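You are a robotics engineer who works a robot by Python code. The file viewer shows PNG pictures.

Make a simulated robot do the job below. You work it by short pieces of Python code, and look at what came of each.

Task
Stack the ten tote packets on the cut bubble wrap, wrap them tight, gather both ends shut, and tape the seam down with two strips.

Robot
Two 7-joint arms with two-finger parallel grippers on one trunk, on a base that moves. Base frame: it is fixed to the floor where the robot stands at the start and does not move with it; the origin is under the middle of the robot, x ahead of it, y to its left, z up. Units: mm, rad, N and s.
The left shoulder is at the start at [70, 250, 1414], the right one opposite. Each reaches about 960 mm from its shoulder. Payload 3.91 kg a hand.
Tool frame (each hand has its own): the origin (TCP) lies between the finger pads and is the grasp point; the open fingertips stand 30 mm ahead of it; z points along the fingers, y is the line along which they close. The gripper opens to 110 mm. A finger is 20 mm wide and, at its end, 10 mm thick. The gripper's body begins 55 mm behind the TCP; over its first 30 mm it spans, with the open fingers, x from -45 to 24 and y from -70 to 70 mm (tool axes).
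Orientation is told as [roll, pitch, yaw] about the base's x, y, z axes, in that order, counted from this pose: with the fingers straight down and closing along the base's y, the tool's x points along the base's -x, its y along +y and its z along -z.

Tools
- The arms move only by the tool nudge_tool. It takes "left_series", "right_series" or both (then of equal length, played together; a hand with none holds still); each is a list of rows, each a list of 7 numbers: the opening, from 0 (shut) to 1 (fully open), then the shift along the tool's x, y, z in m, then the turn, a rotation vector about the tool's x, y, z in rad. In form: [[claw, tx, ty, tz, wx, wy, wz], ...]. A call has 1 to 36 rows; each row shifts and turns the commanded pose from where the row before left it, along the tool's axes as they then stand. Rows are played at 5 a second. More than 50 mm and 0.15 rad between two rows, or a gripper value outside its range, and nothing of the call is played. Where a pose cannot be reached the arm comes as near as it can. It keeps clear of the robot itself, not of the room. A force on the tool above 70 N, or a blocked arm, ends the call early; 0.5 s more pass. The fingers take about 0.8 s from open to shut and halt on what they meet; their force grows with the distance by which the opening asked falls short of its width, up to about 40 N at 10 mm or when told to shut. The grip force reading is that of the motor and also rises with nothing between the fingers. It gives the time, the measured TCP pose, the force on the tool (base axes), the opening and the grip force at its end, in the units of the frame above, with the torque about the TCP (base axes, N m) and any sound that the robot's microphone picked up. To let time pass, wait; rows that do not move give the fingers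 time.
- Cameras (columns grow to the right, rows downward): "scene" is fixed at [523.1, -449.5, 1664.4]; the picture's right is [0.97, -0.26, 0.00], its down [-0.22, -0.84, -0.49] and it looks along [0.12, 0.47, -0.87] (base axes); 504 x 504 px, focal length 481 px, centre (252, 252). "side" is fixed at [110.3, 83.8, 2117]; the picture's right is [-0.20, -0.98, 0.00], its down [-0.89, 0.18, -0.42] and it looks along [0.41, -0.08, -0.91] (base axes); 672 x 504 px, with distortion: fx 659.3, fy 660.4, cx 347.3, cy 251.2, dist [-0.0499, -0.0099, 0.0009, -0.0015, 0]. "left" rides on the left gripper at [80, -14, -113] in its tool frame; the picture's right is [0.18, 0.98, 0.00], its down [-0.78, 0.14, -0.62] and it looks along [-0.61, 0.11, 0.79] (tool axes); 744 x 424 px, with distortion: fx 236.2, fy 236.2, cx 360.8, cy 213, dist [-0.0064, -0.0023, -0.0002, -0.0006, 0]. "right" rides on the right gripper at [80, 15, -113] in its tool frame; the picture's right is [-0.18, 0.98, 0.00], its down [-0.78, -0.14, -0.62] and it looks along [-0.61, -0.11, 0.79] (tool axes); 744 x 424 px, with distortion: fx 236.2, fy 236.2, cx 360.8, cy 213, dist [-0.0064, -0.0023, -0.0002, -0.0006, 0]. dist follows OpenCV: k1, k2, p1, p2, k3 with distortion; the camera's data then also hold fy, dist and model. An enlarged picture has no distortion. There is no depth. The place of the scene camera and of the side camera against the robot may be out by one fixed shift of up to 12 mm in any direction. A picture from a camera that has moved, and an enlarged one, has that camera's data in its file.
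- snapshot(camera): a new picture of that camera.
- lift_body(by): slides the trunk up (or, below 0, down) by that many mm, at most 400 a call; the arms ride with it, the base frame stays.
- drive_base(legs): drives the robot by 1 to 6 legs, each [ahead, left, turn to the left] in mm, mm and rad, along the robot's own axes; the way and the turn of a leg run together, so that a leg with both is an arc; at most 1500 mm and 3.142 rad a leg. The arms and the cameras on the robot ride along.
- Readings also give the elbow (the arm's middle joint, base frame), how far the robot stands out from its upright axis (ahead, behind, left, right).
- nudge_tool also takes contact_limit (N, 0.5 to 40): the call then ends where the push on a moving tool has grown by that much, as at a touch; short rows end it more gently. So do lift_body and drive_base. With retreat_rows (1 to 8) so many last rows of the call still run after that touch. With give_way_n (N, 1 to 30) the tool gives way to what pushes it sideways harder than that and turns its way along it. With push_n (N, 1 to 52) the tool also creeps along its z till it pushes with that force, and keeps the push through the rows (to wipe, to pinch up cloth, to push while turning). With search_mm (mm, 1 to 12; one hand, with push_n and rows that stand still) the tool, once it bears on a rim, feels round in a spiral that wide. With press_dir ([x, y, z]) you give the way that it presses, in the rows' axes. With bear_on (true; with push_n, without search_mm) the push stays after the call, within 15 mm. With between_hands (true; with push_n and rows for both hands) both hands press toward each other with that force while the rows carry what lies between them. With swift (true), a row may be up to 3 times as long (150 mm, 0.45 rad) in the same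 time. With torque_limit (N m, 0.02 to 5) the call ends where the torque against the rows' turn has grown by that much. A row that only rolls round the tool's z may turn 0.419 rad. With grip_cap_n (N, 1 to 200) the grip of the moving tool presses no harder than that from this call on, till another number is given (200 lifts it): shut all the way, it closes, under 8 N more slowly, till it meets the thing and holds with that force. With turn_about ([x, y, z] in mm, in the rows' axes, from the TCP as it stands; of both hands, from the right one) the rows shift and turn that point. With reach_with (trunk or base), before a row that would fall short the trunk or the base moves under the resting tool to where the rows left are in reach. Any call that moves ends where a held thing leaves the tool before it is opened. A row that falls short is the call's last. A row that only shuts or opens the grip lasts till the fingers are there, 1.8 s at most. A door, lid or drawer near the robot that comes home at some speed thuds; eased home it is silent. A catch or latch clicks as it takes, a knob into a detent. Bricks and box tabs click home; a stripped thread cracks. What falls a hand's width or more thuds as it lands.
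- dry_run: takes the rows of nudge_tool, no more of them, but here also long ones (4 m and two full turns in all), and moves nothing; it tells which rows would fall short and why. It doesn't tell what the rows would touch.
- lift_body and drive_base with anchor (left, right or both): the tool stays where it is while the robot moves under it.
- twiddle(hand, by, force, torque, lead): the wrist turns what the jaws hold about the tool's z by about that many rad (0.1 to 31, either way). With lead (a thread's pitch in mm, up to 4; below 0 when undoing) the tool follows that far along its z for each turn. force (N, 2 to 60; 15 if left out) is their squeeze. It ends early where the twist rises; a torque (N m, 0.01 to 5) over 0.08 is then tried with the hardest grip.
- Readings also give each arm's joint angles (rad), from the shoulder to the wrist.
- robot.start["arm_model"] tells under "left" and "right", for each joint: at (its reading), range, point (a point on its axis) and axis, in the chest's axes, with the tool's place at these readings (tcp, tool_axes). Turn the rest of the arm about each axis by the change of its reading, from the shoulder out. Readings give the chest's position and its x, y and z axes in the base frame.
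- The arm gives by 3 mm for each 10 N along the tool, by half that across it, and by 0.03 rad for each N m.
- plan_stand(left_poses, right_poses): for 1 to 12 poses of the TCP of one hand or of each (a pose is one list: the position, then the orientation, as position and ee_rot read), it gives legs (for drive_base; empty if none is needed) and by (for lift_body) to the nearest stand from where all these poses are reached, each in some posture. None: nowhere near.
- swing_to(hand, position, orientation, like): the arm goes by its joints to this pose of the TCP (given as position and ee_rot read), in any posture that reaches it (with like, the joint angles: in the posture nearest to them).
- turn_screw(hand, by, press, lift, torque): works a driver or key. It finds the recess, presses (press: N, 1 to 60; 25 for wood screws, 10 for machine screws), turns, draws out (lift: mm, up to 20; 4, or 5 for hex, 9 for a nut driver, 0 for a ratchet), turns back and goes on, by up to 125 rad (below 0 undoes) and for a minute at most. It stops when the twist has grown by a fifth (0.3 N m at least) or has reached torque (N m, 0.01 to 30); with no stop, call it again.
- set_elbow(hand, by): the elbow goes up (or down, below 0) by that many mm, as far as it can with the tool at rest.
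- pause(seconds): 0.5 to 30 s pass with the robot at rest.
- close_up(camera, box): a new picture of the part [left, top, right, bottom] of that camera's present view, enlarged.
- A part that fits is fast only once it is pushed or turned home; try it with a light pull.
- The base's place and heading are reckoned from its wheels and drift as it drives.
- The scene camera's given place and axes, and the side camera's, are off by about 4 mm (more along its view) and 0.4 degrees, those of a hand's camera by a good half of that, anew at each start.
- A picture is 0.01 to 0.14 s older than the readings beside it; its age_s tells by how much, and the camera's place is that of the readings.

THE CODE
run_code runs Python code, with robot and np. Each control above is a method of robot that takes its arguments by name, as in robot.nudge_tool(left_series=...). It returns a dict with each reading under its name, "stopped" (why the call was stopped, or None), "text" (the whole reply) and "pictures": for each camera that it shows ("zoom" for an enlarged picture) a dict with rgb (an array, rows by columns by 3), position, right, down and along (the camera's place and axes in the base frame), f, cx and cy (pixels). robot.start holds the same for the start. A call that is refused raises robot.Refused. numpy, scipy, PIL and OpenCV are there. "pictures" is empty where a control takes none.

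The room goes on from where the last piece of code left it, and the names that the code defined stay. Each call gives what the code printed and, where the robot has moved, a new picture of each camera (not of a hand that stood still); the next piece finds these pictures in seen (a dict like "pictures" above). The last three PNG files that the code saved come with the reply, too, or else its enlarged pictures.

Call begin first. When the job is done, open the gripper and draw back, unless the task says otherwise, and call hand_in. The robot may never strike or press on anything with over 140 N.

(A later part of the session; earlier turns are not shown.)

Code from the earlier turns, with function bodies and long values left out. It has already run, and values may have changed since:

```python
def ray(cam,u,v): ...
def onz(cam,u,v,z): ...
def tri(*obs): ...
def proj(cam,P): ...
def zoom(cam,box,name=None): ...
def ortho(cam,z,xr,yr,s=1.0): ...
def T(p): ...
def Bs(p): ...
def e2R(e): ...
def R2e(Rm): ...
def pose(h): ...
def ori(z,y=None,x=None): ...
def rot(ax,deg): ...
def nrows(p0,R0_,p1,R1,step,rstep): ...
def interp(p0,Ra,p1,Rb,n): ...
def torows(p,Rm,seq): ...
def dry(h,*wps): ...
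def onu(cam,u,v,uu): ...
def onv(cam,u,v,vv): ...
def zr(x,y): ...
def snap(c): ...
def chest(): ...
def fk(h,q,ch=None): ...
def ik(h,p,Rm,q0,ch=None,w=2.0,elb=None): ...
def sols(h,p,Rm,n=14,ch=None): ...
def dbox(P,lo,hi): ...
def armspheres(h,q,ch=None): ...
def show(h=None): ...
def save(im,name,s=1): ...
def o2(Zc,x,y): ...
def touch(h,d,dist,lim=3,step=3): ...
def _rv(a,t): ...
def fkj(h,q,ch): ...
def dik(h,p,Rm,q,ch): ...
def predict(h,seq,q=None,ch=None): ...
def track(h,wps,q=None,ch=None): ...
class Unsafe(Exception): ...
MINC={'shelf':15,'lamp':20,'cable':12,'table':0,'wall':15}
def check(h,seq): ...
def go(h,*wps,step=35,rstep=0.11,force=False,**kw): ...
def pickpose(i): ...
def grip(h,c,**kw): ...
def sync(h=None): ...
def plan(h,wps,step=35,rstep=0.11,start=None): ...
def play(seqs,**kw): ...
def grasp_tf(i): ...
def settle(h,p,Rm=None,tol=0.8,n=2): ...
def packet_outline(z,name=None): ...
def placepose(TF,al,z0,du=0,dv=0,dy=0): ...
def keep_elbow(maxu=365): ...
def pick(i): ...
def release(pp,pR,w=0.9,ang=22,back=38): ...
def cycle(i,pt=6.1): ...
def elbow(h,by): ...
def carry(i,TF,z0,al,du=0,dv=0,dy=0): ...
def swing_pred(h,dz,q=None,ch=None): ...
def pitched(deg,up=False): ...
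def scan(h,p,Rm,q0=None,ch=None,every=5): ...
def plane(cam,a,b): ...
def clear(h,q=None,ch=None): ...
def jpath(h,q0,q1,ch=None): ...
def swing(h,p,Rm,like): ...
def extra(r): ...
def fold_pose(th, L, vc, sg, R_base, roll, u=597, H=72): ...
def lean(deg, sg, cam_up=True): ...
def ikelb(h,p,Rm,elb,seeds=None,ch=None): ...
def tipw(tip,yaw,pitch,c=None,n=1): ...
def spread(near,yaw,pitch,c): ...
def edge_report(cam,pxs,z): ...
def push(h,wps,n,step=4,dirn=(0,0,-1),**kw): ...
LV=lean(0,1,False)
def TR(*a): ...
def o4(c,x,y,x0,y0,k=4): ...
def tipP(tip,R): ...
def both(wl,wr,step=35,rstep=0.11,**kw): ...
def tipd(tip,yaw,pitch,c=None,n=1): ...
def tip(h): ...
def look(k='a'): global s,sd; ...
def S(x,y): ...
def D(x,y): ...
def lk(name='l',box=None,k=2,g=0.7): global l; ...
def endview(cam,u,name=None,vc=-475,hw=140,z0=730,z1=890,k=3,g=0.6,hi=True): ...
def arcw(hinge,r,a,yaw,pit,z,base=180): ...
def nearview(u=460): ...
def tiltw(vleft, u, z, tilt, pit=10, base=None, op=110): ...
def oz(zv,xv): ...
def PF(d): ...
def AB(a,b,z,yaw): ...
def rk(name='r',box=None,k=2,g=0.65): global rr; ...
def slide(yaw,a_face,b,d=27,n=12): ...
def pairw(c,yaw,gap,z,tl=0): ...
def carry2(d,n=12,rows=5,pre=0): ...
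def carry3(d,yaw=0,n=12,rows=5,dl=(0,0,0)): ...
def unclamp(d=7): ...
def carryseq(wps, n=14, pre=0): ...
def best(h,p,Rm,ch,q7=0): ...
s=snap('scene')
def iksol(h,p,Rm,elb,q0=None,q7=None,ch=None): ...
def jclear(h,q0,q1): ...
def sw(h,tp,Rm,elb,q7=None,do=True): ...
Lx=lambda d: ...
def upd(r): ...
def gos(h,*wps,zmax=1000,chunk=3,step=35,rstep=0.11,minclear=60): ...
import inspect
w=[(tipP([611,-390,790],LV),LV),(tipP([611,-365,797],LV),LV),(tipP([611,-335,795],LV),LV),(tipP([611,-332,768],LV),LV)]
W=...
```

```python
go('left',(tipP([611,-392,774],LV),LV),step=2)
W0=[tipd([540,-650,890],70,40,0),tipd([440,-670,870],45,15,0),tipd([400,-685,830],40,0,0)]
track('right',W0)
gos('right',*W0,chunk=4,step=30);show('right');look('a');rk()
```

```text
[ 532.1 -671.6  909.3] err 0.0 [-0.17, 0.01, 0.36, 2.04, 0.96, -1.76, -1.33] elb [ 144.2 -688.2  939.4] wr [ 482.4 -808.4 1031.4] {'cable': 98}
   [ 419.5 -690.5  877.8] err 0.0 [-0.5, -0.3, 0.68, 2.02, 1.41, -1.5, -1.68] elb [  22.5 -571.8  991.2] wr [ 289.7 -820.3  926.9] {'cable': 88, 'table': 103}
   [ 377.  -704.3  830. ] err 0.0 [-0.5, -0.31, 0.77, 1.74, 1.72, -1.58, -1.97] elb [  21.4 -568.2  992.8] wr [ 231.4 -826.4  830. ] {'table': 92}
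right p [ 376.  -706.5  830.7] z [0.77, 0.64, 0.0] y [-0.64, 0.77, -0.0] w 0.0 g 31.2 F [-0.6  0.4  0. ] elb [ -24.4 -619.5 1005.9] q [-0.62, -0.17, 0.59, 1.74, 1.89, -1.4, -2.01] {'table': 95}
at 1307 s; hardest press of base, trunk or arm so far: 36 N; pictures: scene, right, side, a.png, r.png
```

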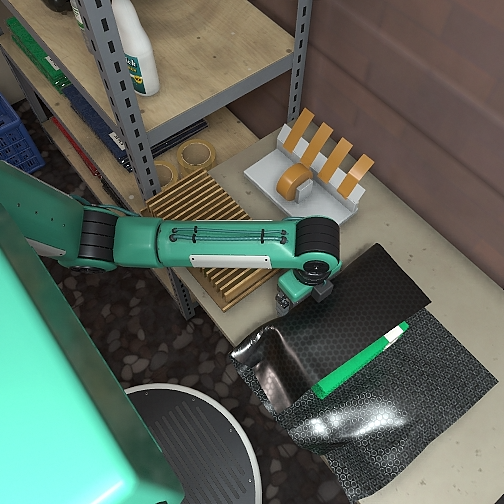

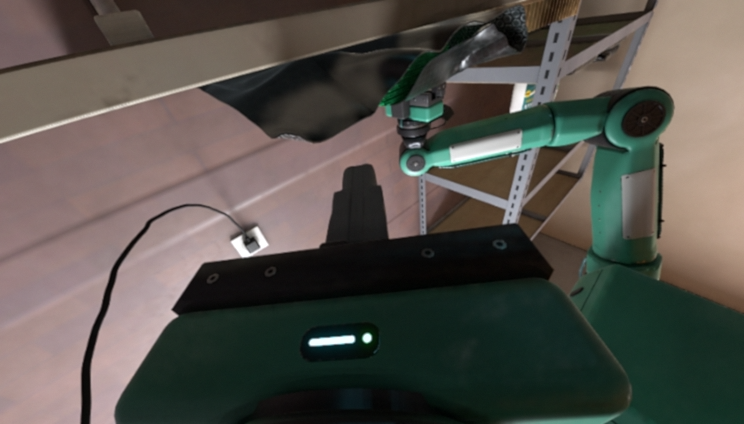

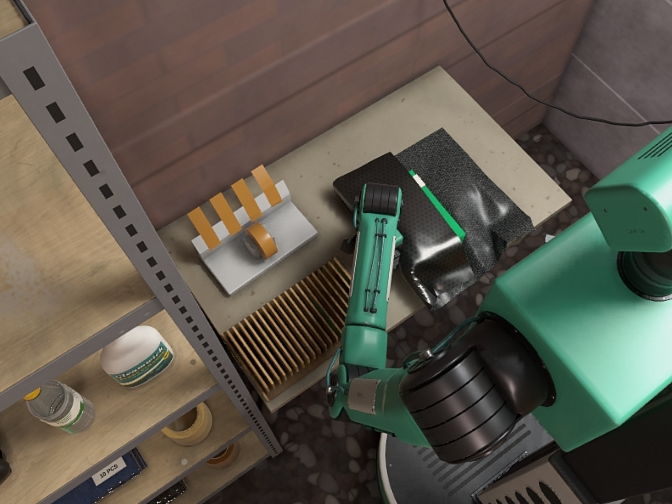

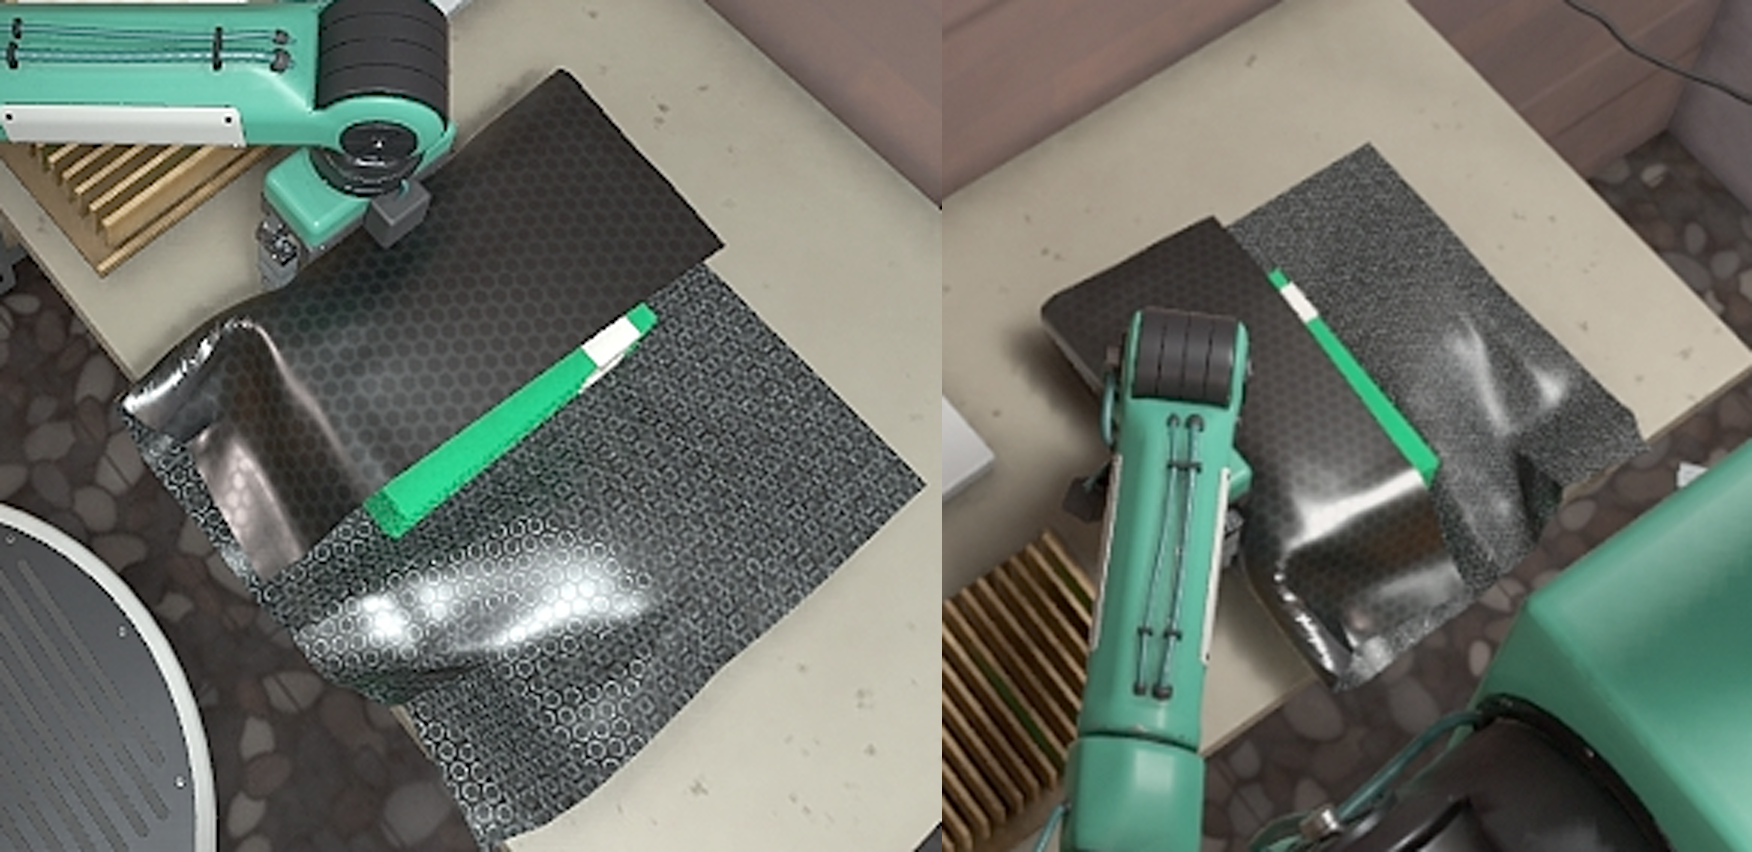

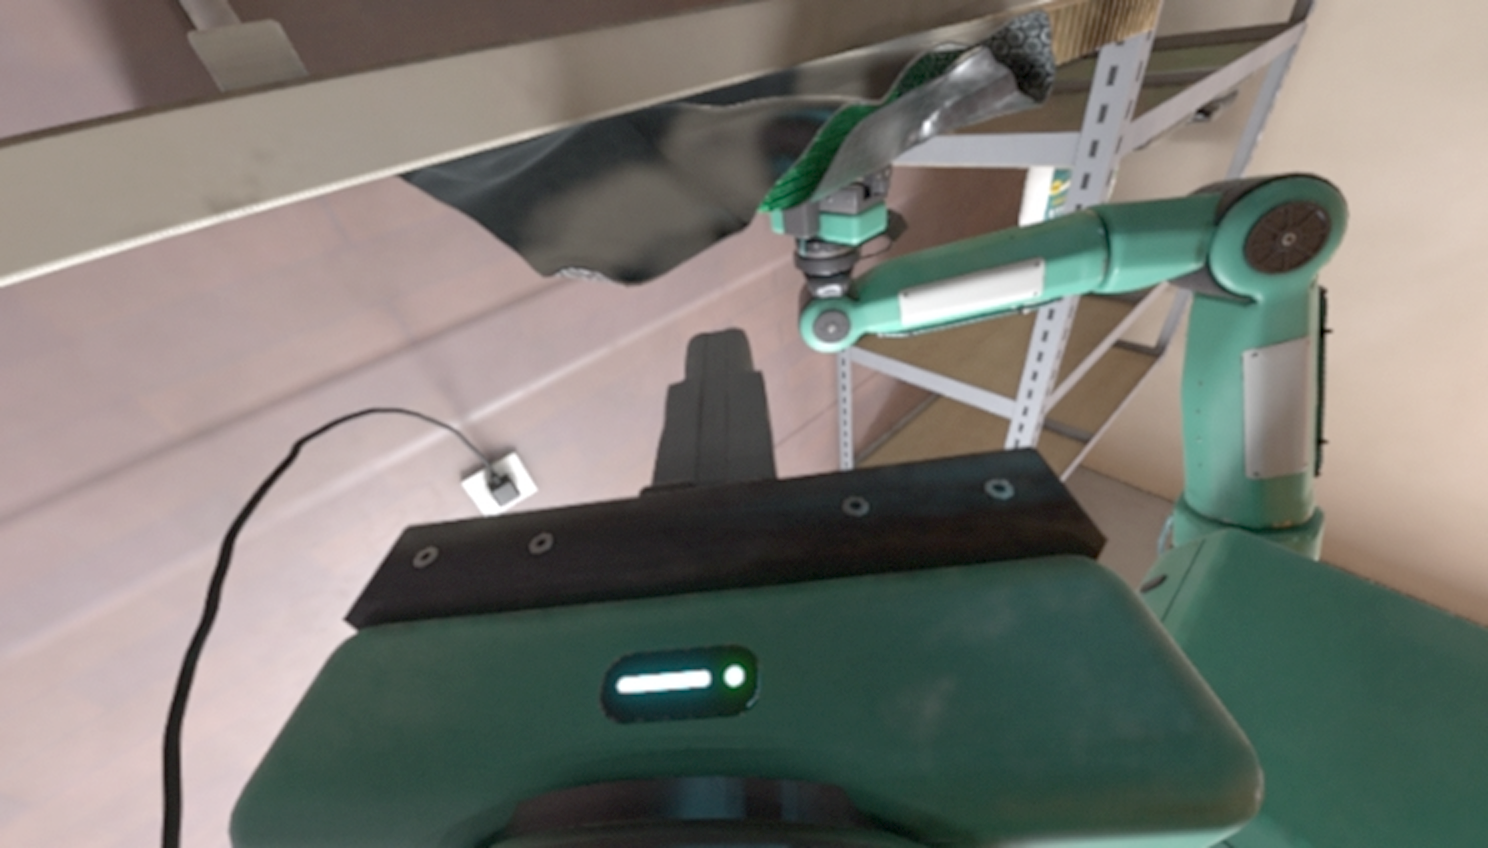

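```python
def gm(cam='scene'):
    c=snap(cam);im=c['rgb'].astype(int);m=(im[...,1]-im[...,0]>70)&(im[...,1]-im[...,2]>45)
    m[:280]=0;m[:,:280]=0;m[430:]=0;m[:,440:]=0
    ys,xs=np.nonzero(m);return len(xs),xs.mean().round(2),ys.mean().round(2)
print(gm());upd(robot.pause(seconds=2));print(gm());upd(robot.pause(seconds=2));print(gm())
z1=zoom('scene',[300,290,430,420],'z.png')
print(T(onz(s,*[190+657/3,220+318/3],828)) if False else '')
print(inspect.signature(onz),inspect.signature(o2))
```

```text
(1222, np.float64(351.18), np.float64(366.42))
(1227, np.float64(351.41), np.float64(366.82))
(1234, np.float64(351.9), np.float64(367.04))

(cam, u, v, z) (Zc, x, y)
at 1311 s; hardest press of base, trunk or arm so far: 36 N; pictures: scene, right, side, z.png
```

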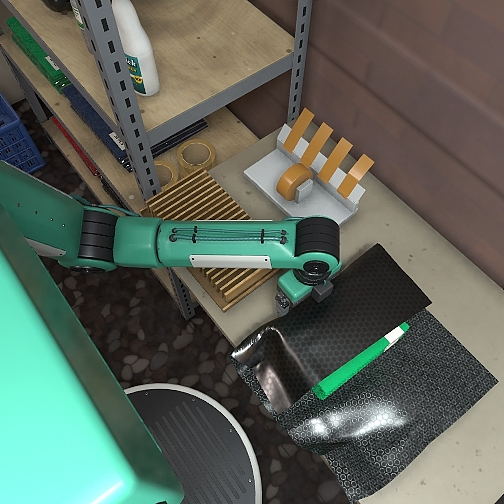

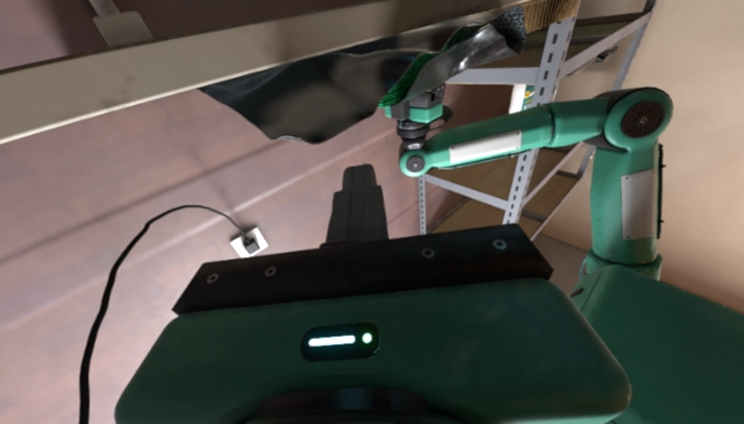

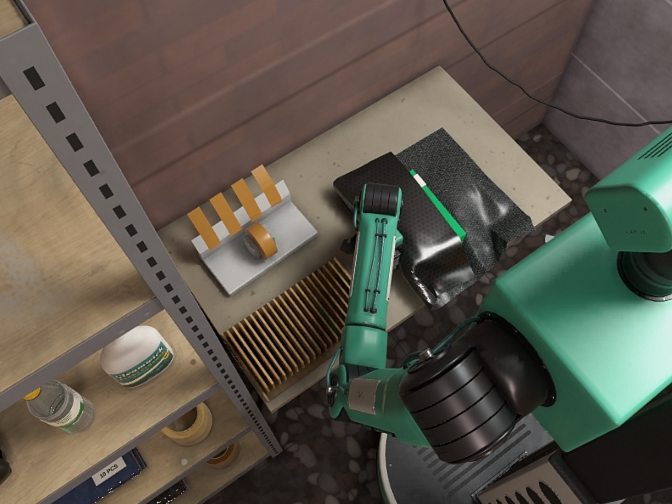

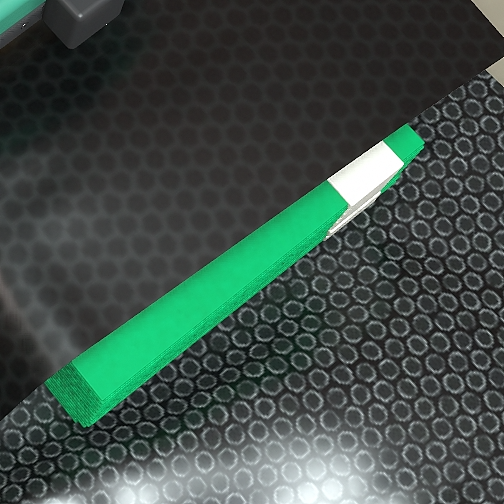

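```python
go('left',(tipP([611,-389,774],LV),LV),step=3)
W1=[tipd([405,-685,776],40,0),tipd([437,-665,776],40,0),tipd([458,-652,778],40,0)]
go('right',*W1,step=20);show('right');rk()
W2=[tipd([475,-644,786],40,20),tipd([500,-628,795],52,30)]
go('right',*W2,step=15);show('right');look('a');print(gm())
```

```text
right p [ 432.1 -669.6  777.7] z [0.77, 0.64, 0.0] y [-0.64, 0.77, 0.0] w 0.0 g 30.7 F [-0.2 -0.6 -0.2] elb [  29.2 -614.7  976. ] q [-0.48, -0.18, 0.52, 1.56, 1.81, -1.33, -2.1] {'table': 21}
right p [ 484.  -649.6  810.6] z [0.53, 0.68, -0.51] y [-0.79, 0.62, -0.0] w 0.0 g 31.1 F [-0.2 -0.   0.4] elb [  26.2 -693.   974. ] q [-0.48, 0.03, 0.25, 1.9, 1.18, -1.13, -1.46] {'table': 51}
(1335, np.float64(352.54), np.float64(367.49))
at 1318 s; hardest press of base, trunk or arm so far: 36 N; pictures: scene, right, left, side, r.png, a.png
```

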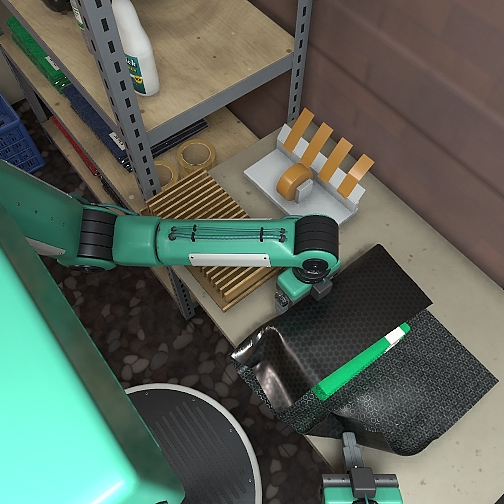

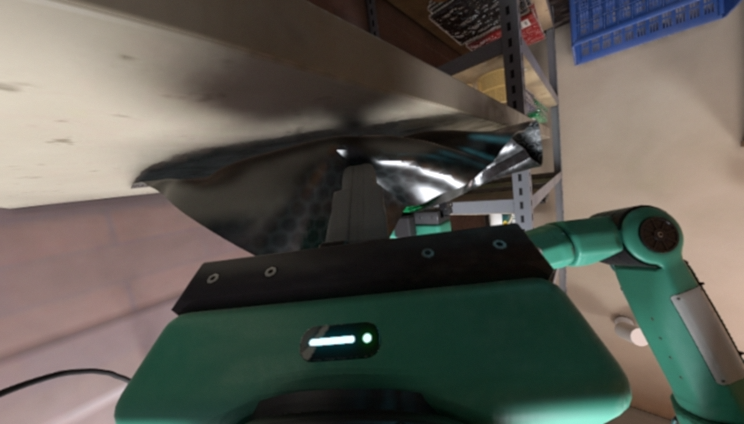

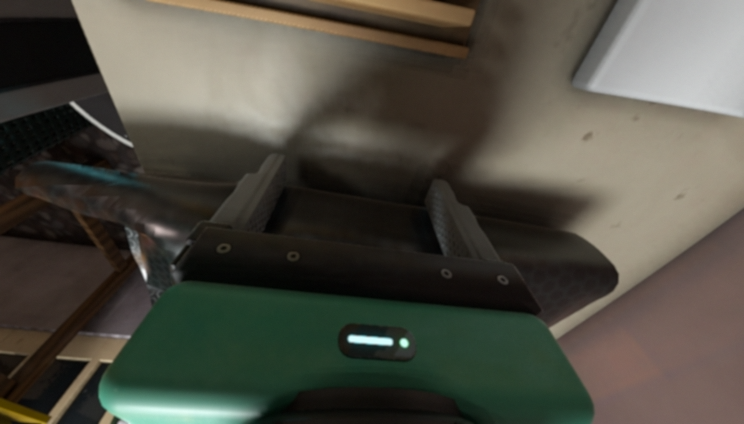

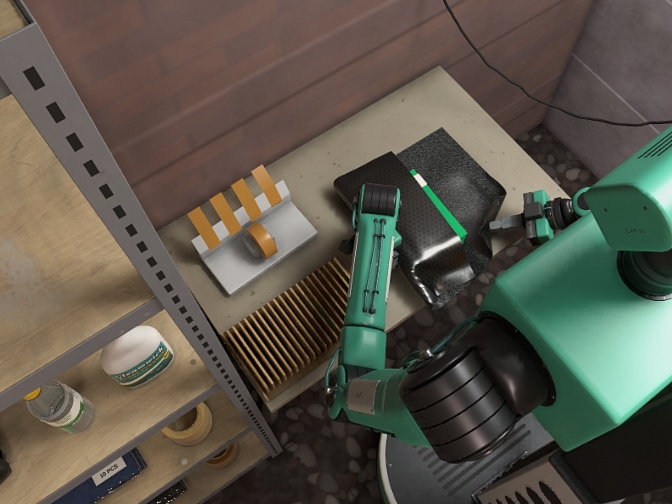

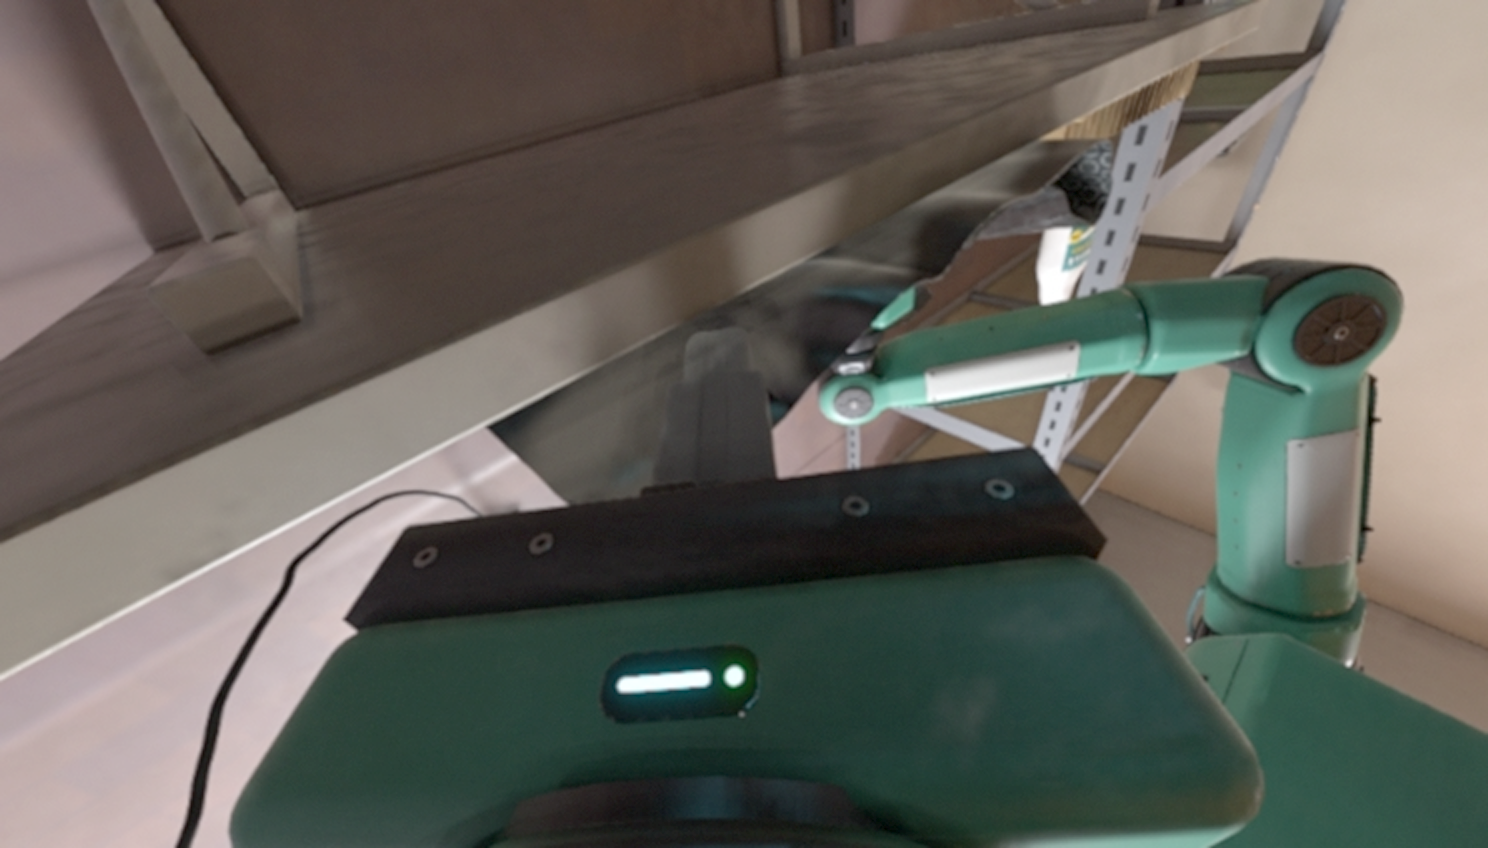

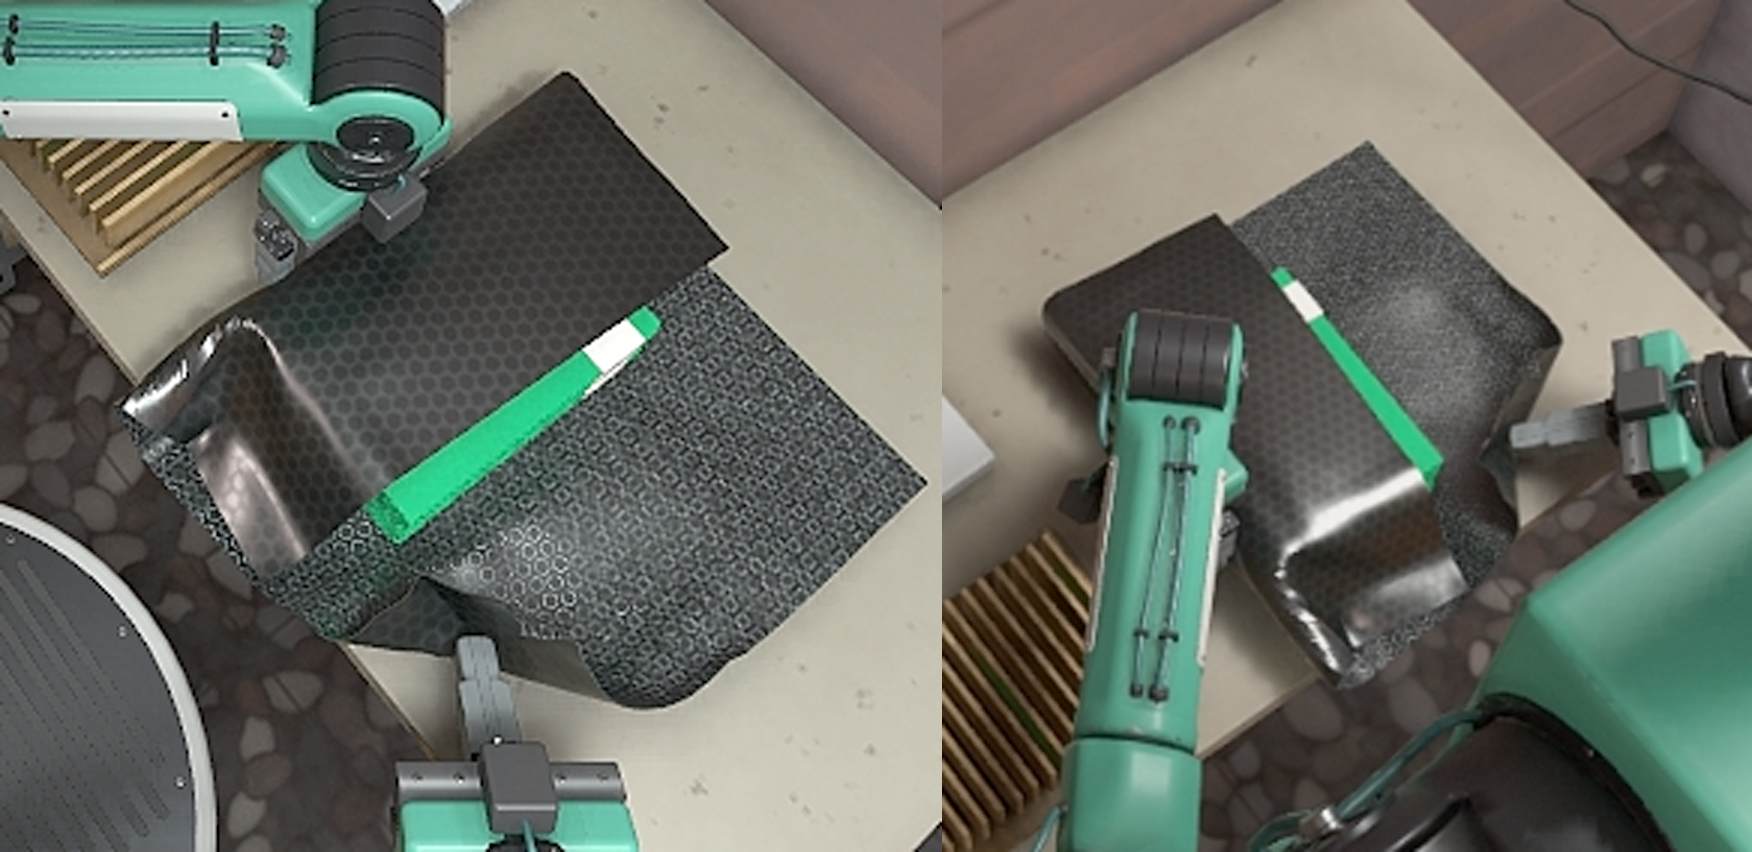

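```python
W3=[tipd([555,-614,802],66,35),tipd([610,-610,800],90,35)]
track('right',W3)
gos('right',W3[0],step=14,chunk=8);show('right');look('a')
gos('right',W3[1],step=14,chunk=8);show('right');look('b');rk()
```

```text
[ 545.  -636.4  819.2] err 0.0 [-0.25, 0.15, 0.13, 1.8, 1.11, -1.3, -1.38] elb [ 113.7 -740.2  949.1] wr [ 481.7 -778.7  928.2] {'table': 25, 'cable': 113}
   [ 610.  -634.6  817.2] err 0.0 [0.07, 0.27, -0.03, 1.48, 1.23, -1.56, -1.59] elb [ 240.5 -784.3  953.3] wr [ 610.  -790.2  926.2] {'cable': 44, 'table': 29}
right p [ 544.3 -636.1  819.5] z [0.33, 0.75, -0.57] y [-0.91, 0.4, 0.0] w 0.0 g 30.9 F [-0.5  0.3 -0.2] elb [ 116.7 -737.7  949.1] q [-0.25, 0.15, 0.14, 1.8, 1.12, -1.31, -1.39] {'cable': 112, 'table': 31}
right p [ 608.8 -635.7  817.5] z [-0.0, 0.82, -0.57] y [-1.0, 0.0, 0.0] w 0.0 g 31.2 F [ 0.5  0.3 -0.7] elb [ 235.4 -784.4  952.8] q [0.06, 0.28, -0.02, 1.49, 1.24, -1.56, -1.59] {'cable': 42, 'table': 30}
at 1324 s; hardest press of base, trunk or arm so far: 36 N; pictures: scene, right, side, a.png, b.png, r.png
```

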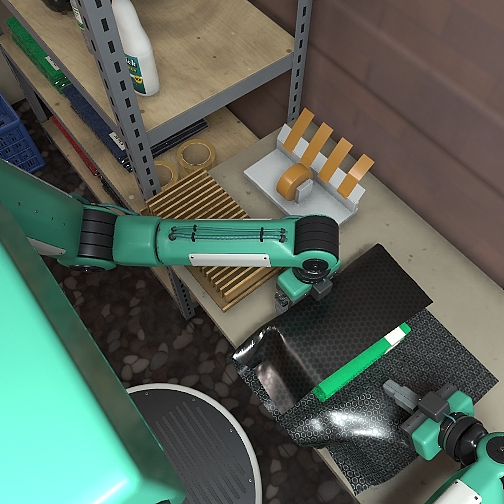

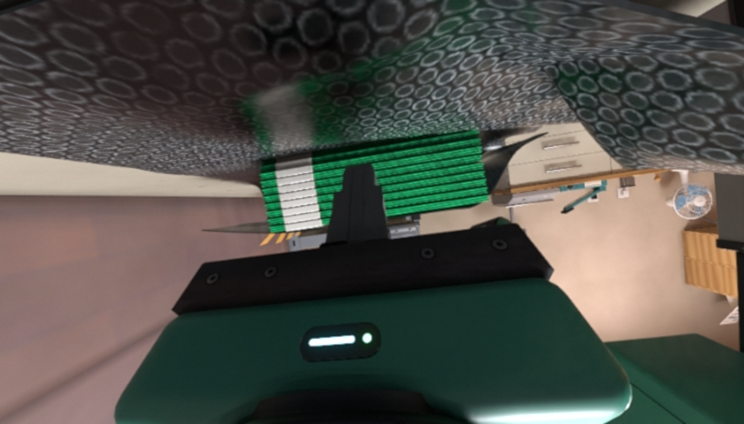

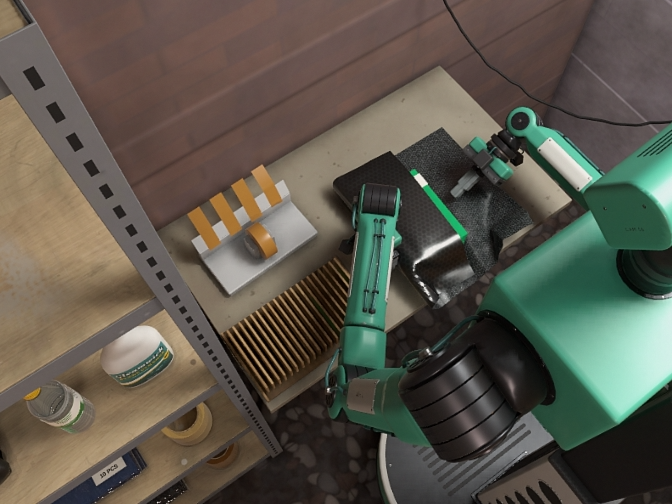

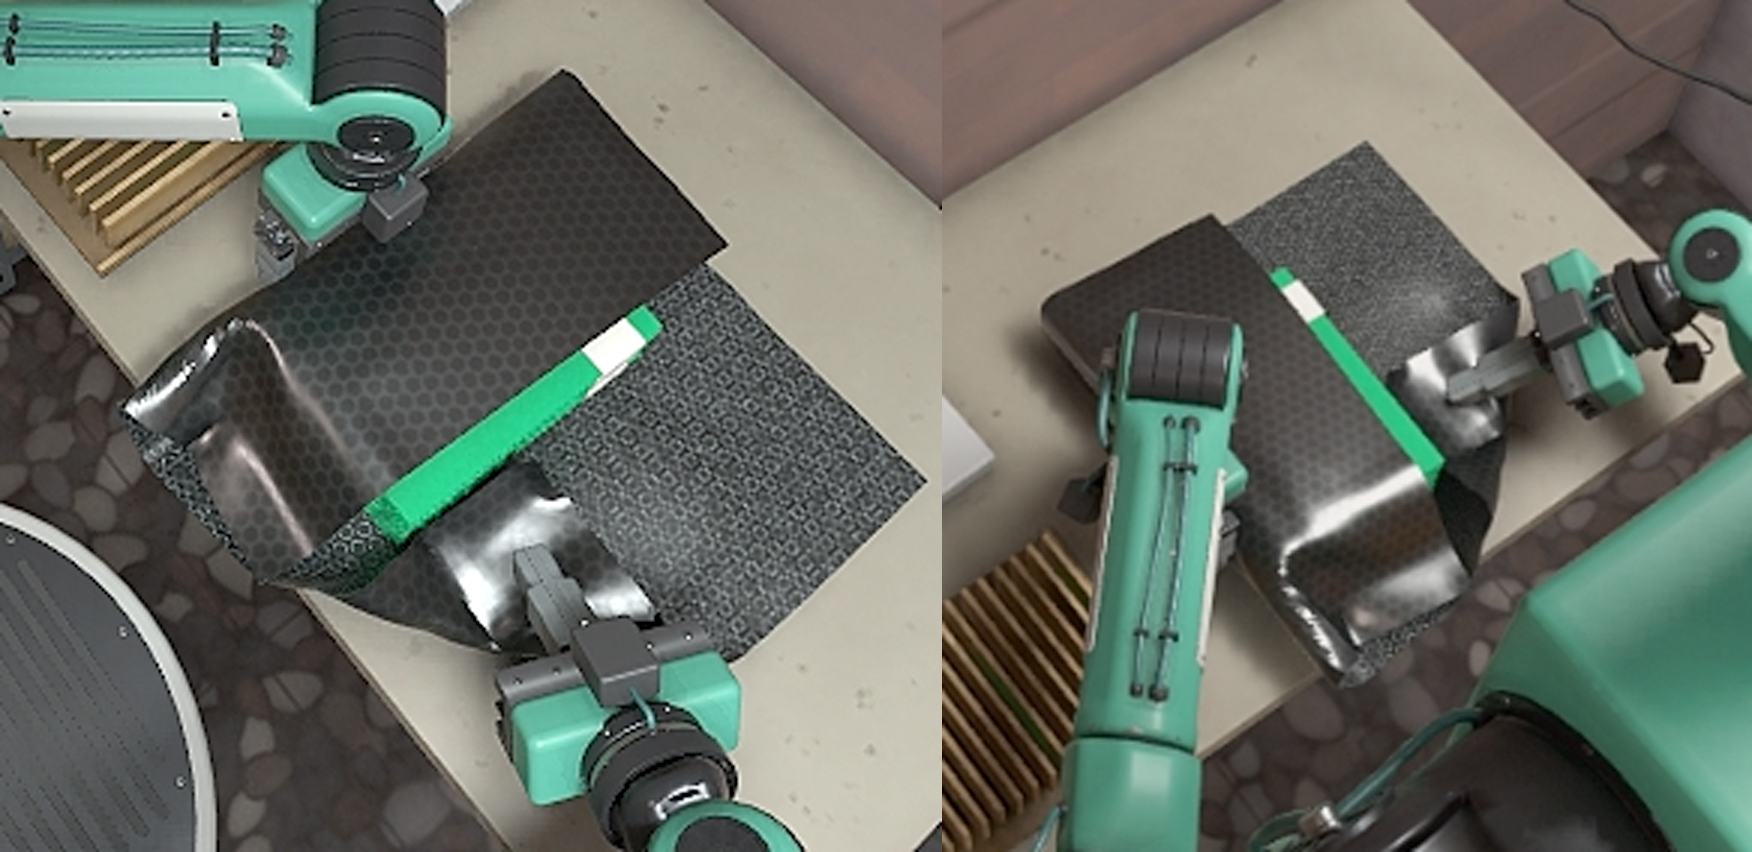

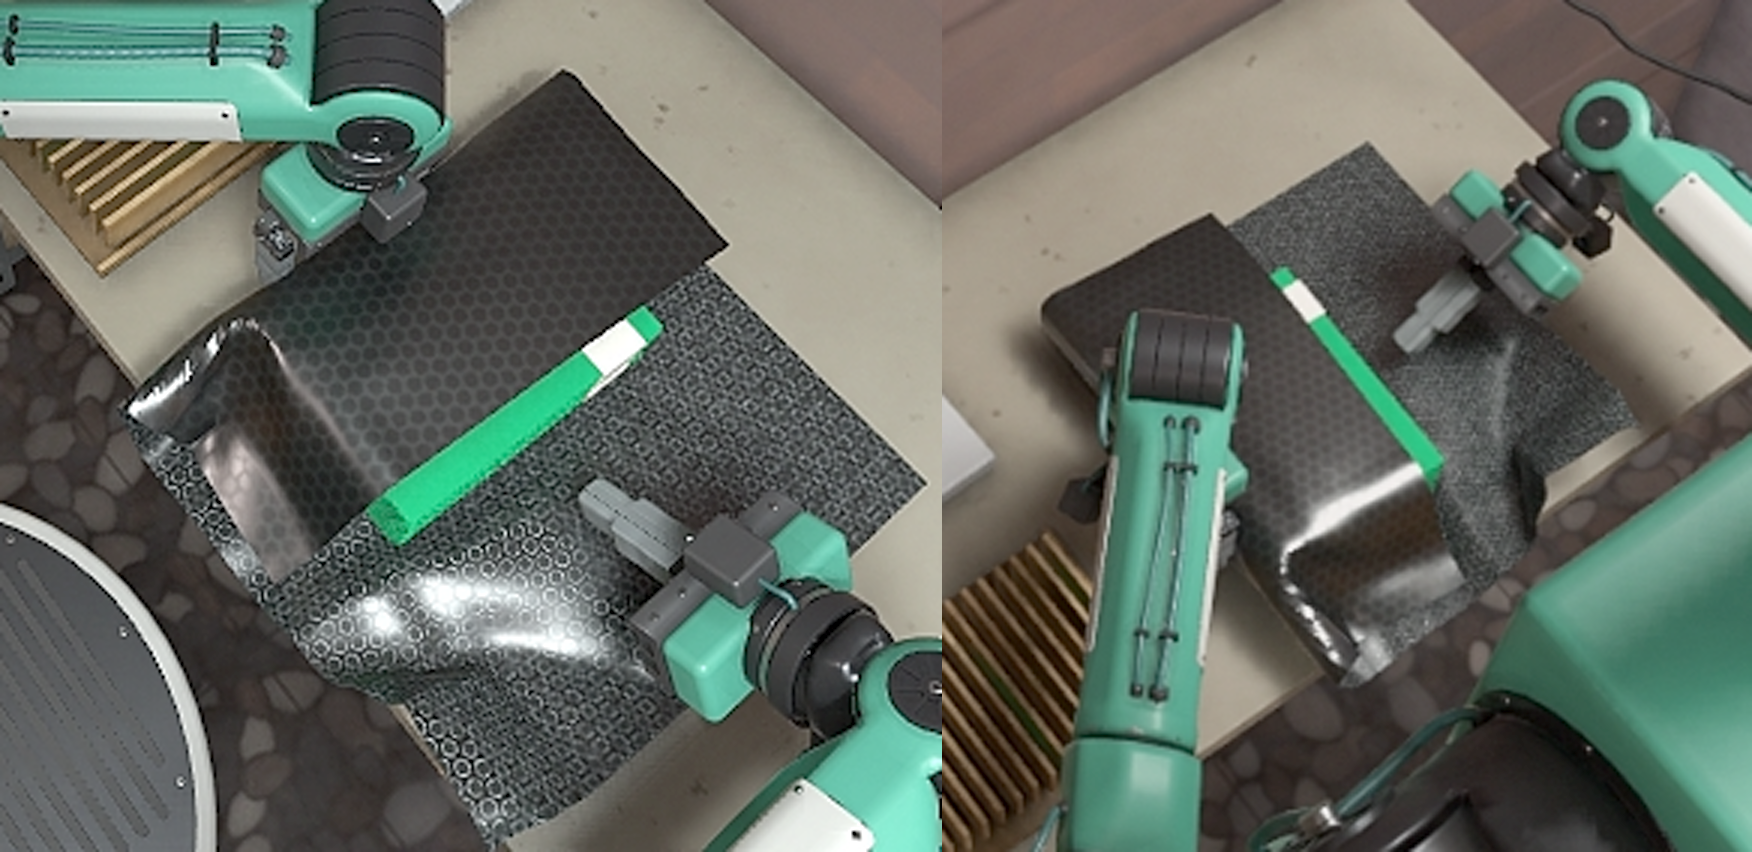

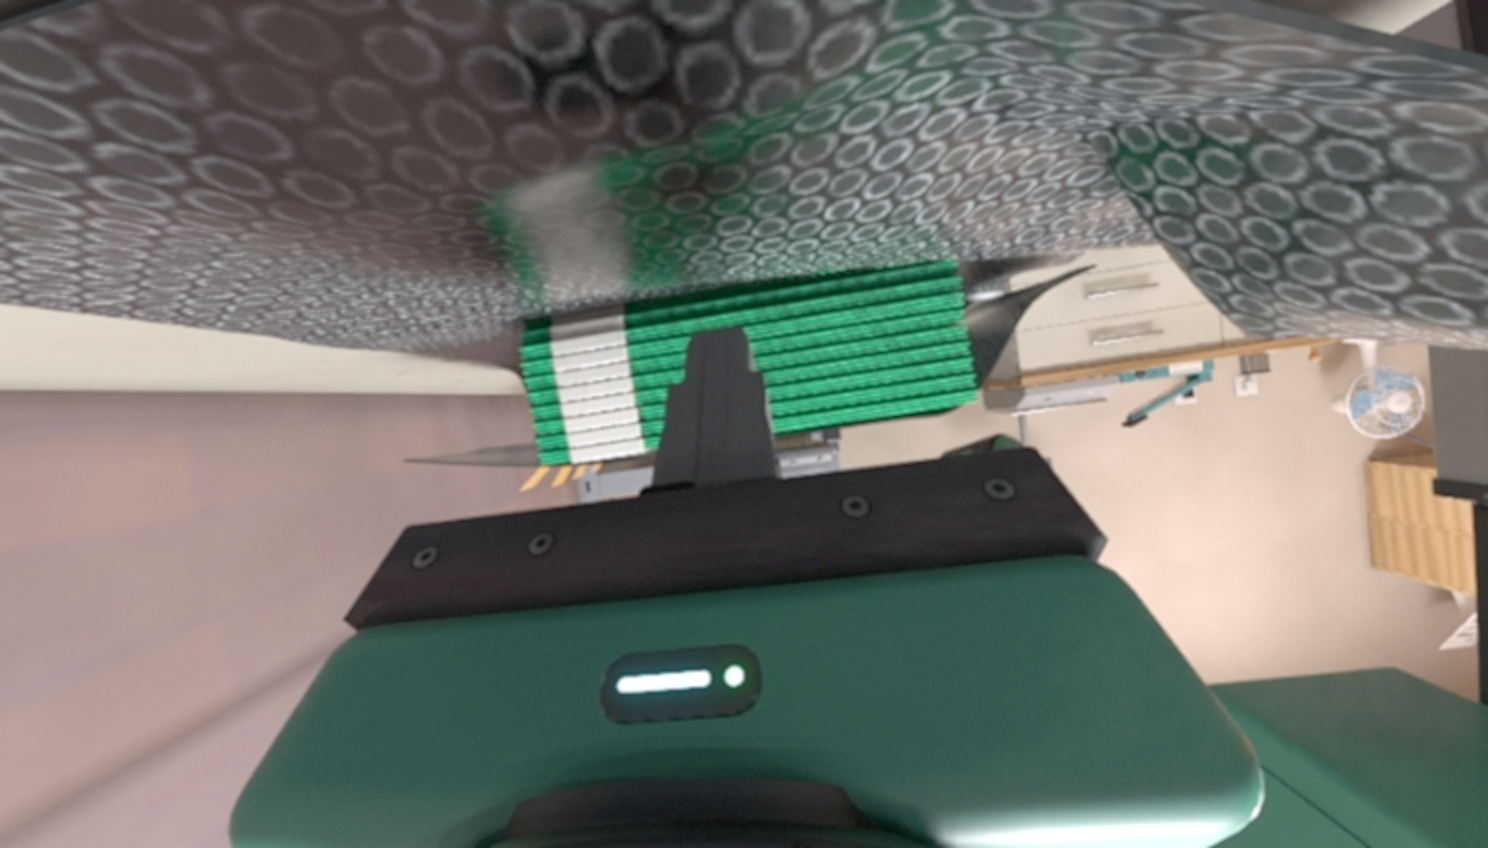

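```python
Wb=[tipd([600,-615,850],90,40),tipd([500,-660,870],55,45),tipd([400,-700,850],30,45),tipd([395,-700,772],30,45)]
Wp=[tipd([470,-680,770],30,45),tipd([560,-685,770],35,47),tipd([640,-680,770],45,50),tipd([650,-640,772],70,50),tipd([620,-600,780],90,45)]
q=track('right',Wb);track('right',Wp,q=q)
gos('right',*Wb[:3],step=30,chunk=4);show('right');look('a');rk();print(gm())
```

```text
[ 600.  -638.   869.3] err 0.0 [0.05, 0.31, -0.03, 1.68, 1.19, -1.62, -1.42] elb [ 231.5 -800.7  956.9] wr [ 600.  -783.6  991.4] {'cable': 57, 'table': 62}
   [ 487.8 -677.4  891.2] err 0.0 [-0.43, 0.19, 0.21, 2.17, 0.93, -1.35, -1.04] elb [  45.3 -757.2  972.7] wr [ 410.8 -787.5 1025.6] {'cable': 88, 'table': 99}
   [ 381.6 -710.6  871.2] err 0.0 [-0.81, -0.07, 0.37, 2.3, 0.88, -1.03, -1.05] elb [ -82.7 -657.6 1047. ] wr [ 265.3 -777.8 1005.6] {}
   [ 376.6 -710.6  793.2] err 0.0 [-0.77, -0.06, 0.33, 2.08, 0.94, -0.9, -1.21] elb [ -72.8 -658.7 1037.8] wr [ 260.3 -777.8  927.5] {'table': 99}
   [ 451.6 -690.6  791.2] err 0.0 [-0.59, -0.09, 0.28, 2.03, 0.77, -0.96, -1.08] elb [ -12.2 -649.   994. ] wr [ 335.3 -757.8  925.5] {'table': 59}
   [ 543.2 -696.7  791.9] err 0.0 [-0.34, -0.01, 0.25, 1.9, 0.69, -1.1, -1.01] elb [  78.5 -680.6  952.8] wr [ 437.1 -771.1  930.9] {'table': 42}
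   [ 626.4 -693.6  793. ] err 0.0 [-0.1, 0.09, 0.17, 1.7, 0.69, -1.23, -1.03] elb [ 174.6 -718.8  938.5] wr [ 540.  -780.   938.5] {'cable': 82, 'table': 37}
   [ 643.4 -658.1  795. ] err 0.0 [0.05, 0.2, 0.03, 1.56, 0.86, -1.4, -1.3] elb [ 231.5 -756.9  945.6] wr [ 601.6 -772.9  940.5] {'cable': 65, 'table': 43}
   [ 620.  -621.2  801.2] err 0.0 [0.1, 0.23, -0.07, 1.5, 1.01, -1.55, -1.53] elb [ 249.9 -767.2  950. ] wr [ 620.  -755.6  935.5] {'cable': 66, 'table': 38}
right p [ 382.8 -710.5  868.8] z [0.61, 0.35, -0.71] y [-0.5, 0.87, 0.0] w 0.0 g 31.5 F [ 0.1 -0.9 -1.1] elb [ -80.7 -649.3 1042.4] q [-0.8, -0.09, 0.38, 2.29, 0.88, -1.05, -1.07] {}
(1395, np.float64(354.02), np.float64(367.93))
at 1329 s; hardest press of base, trunk or arm so far: 36 N; pictures: scene, right, side, a.png, r.png
```

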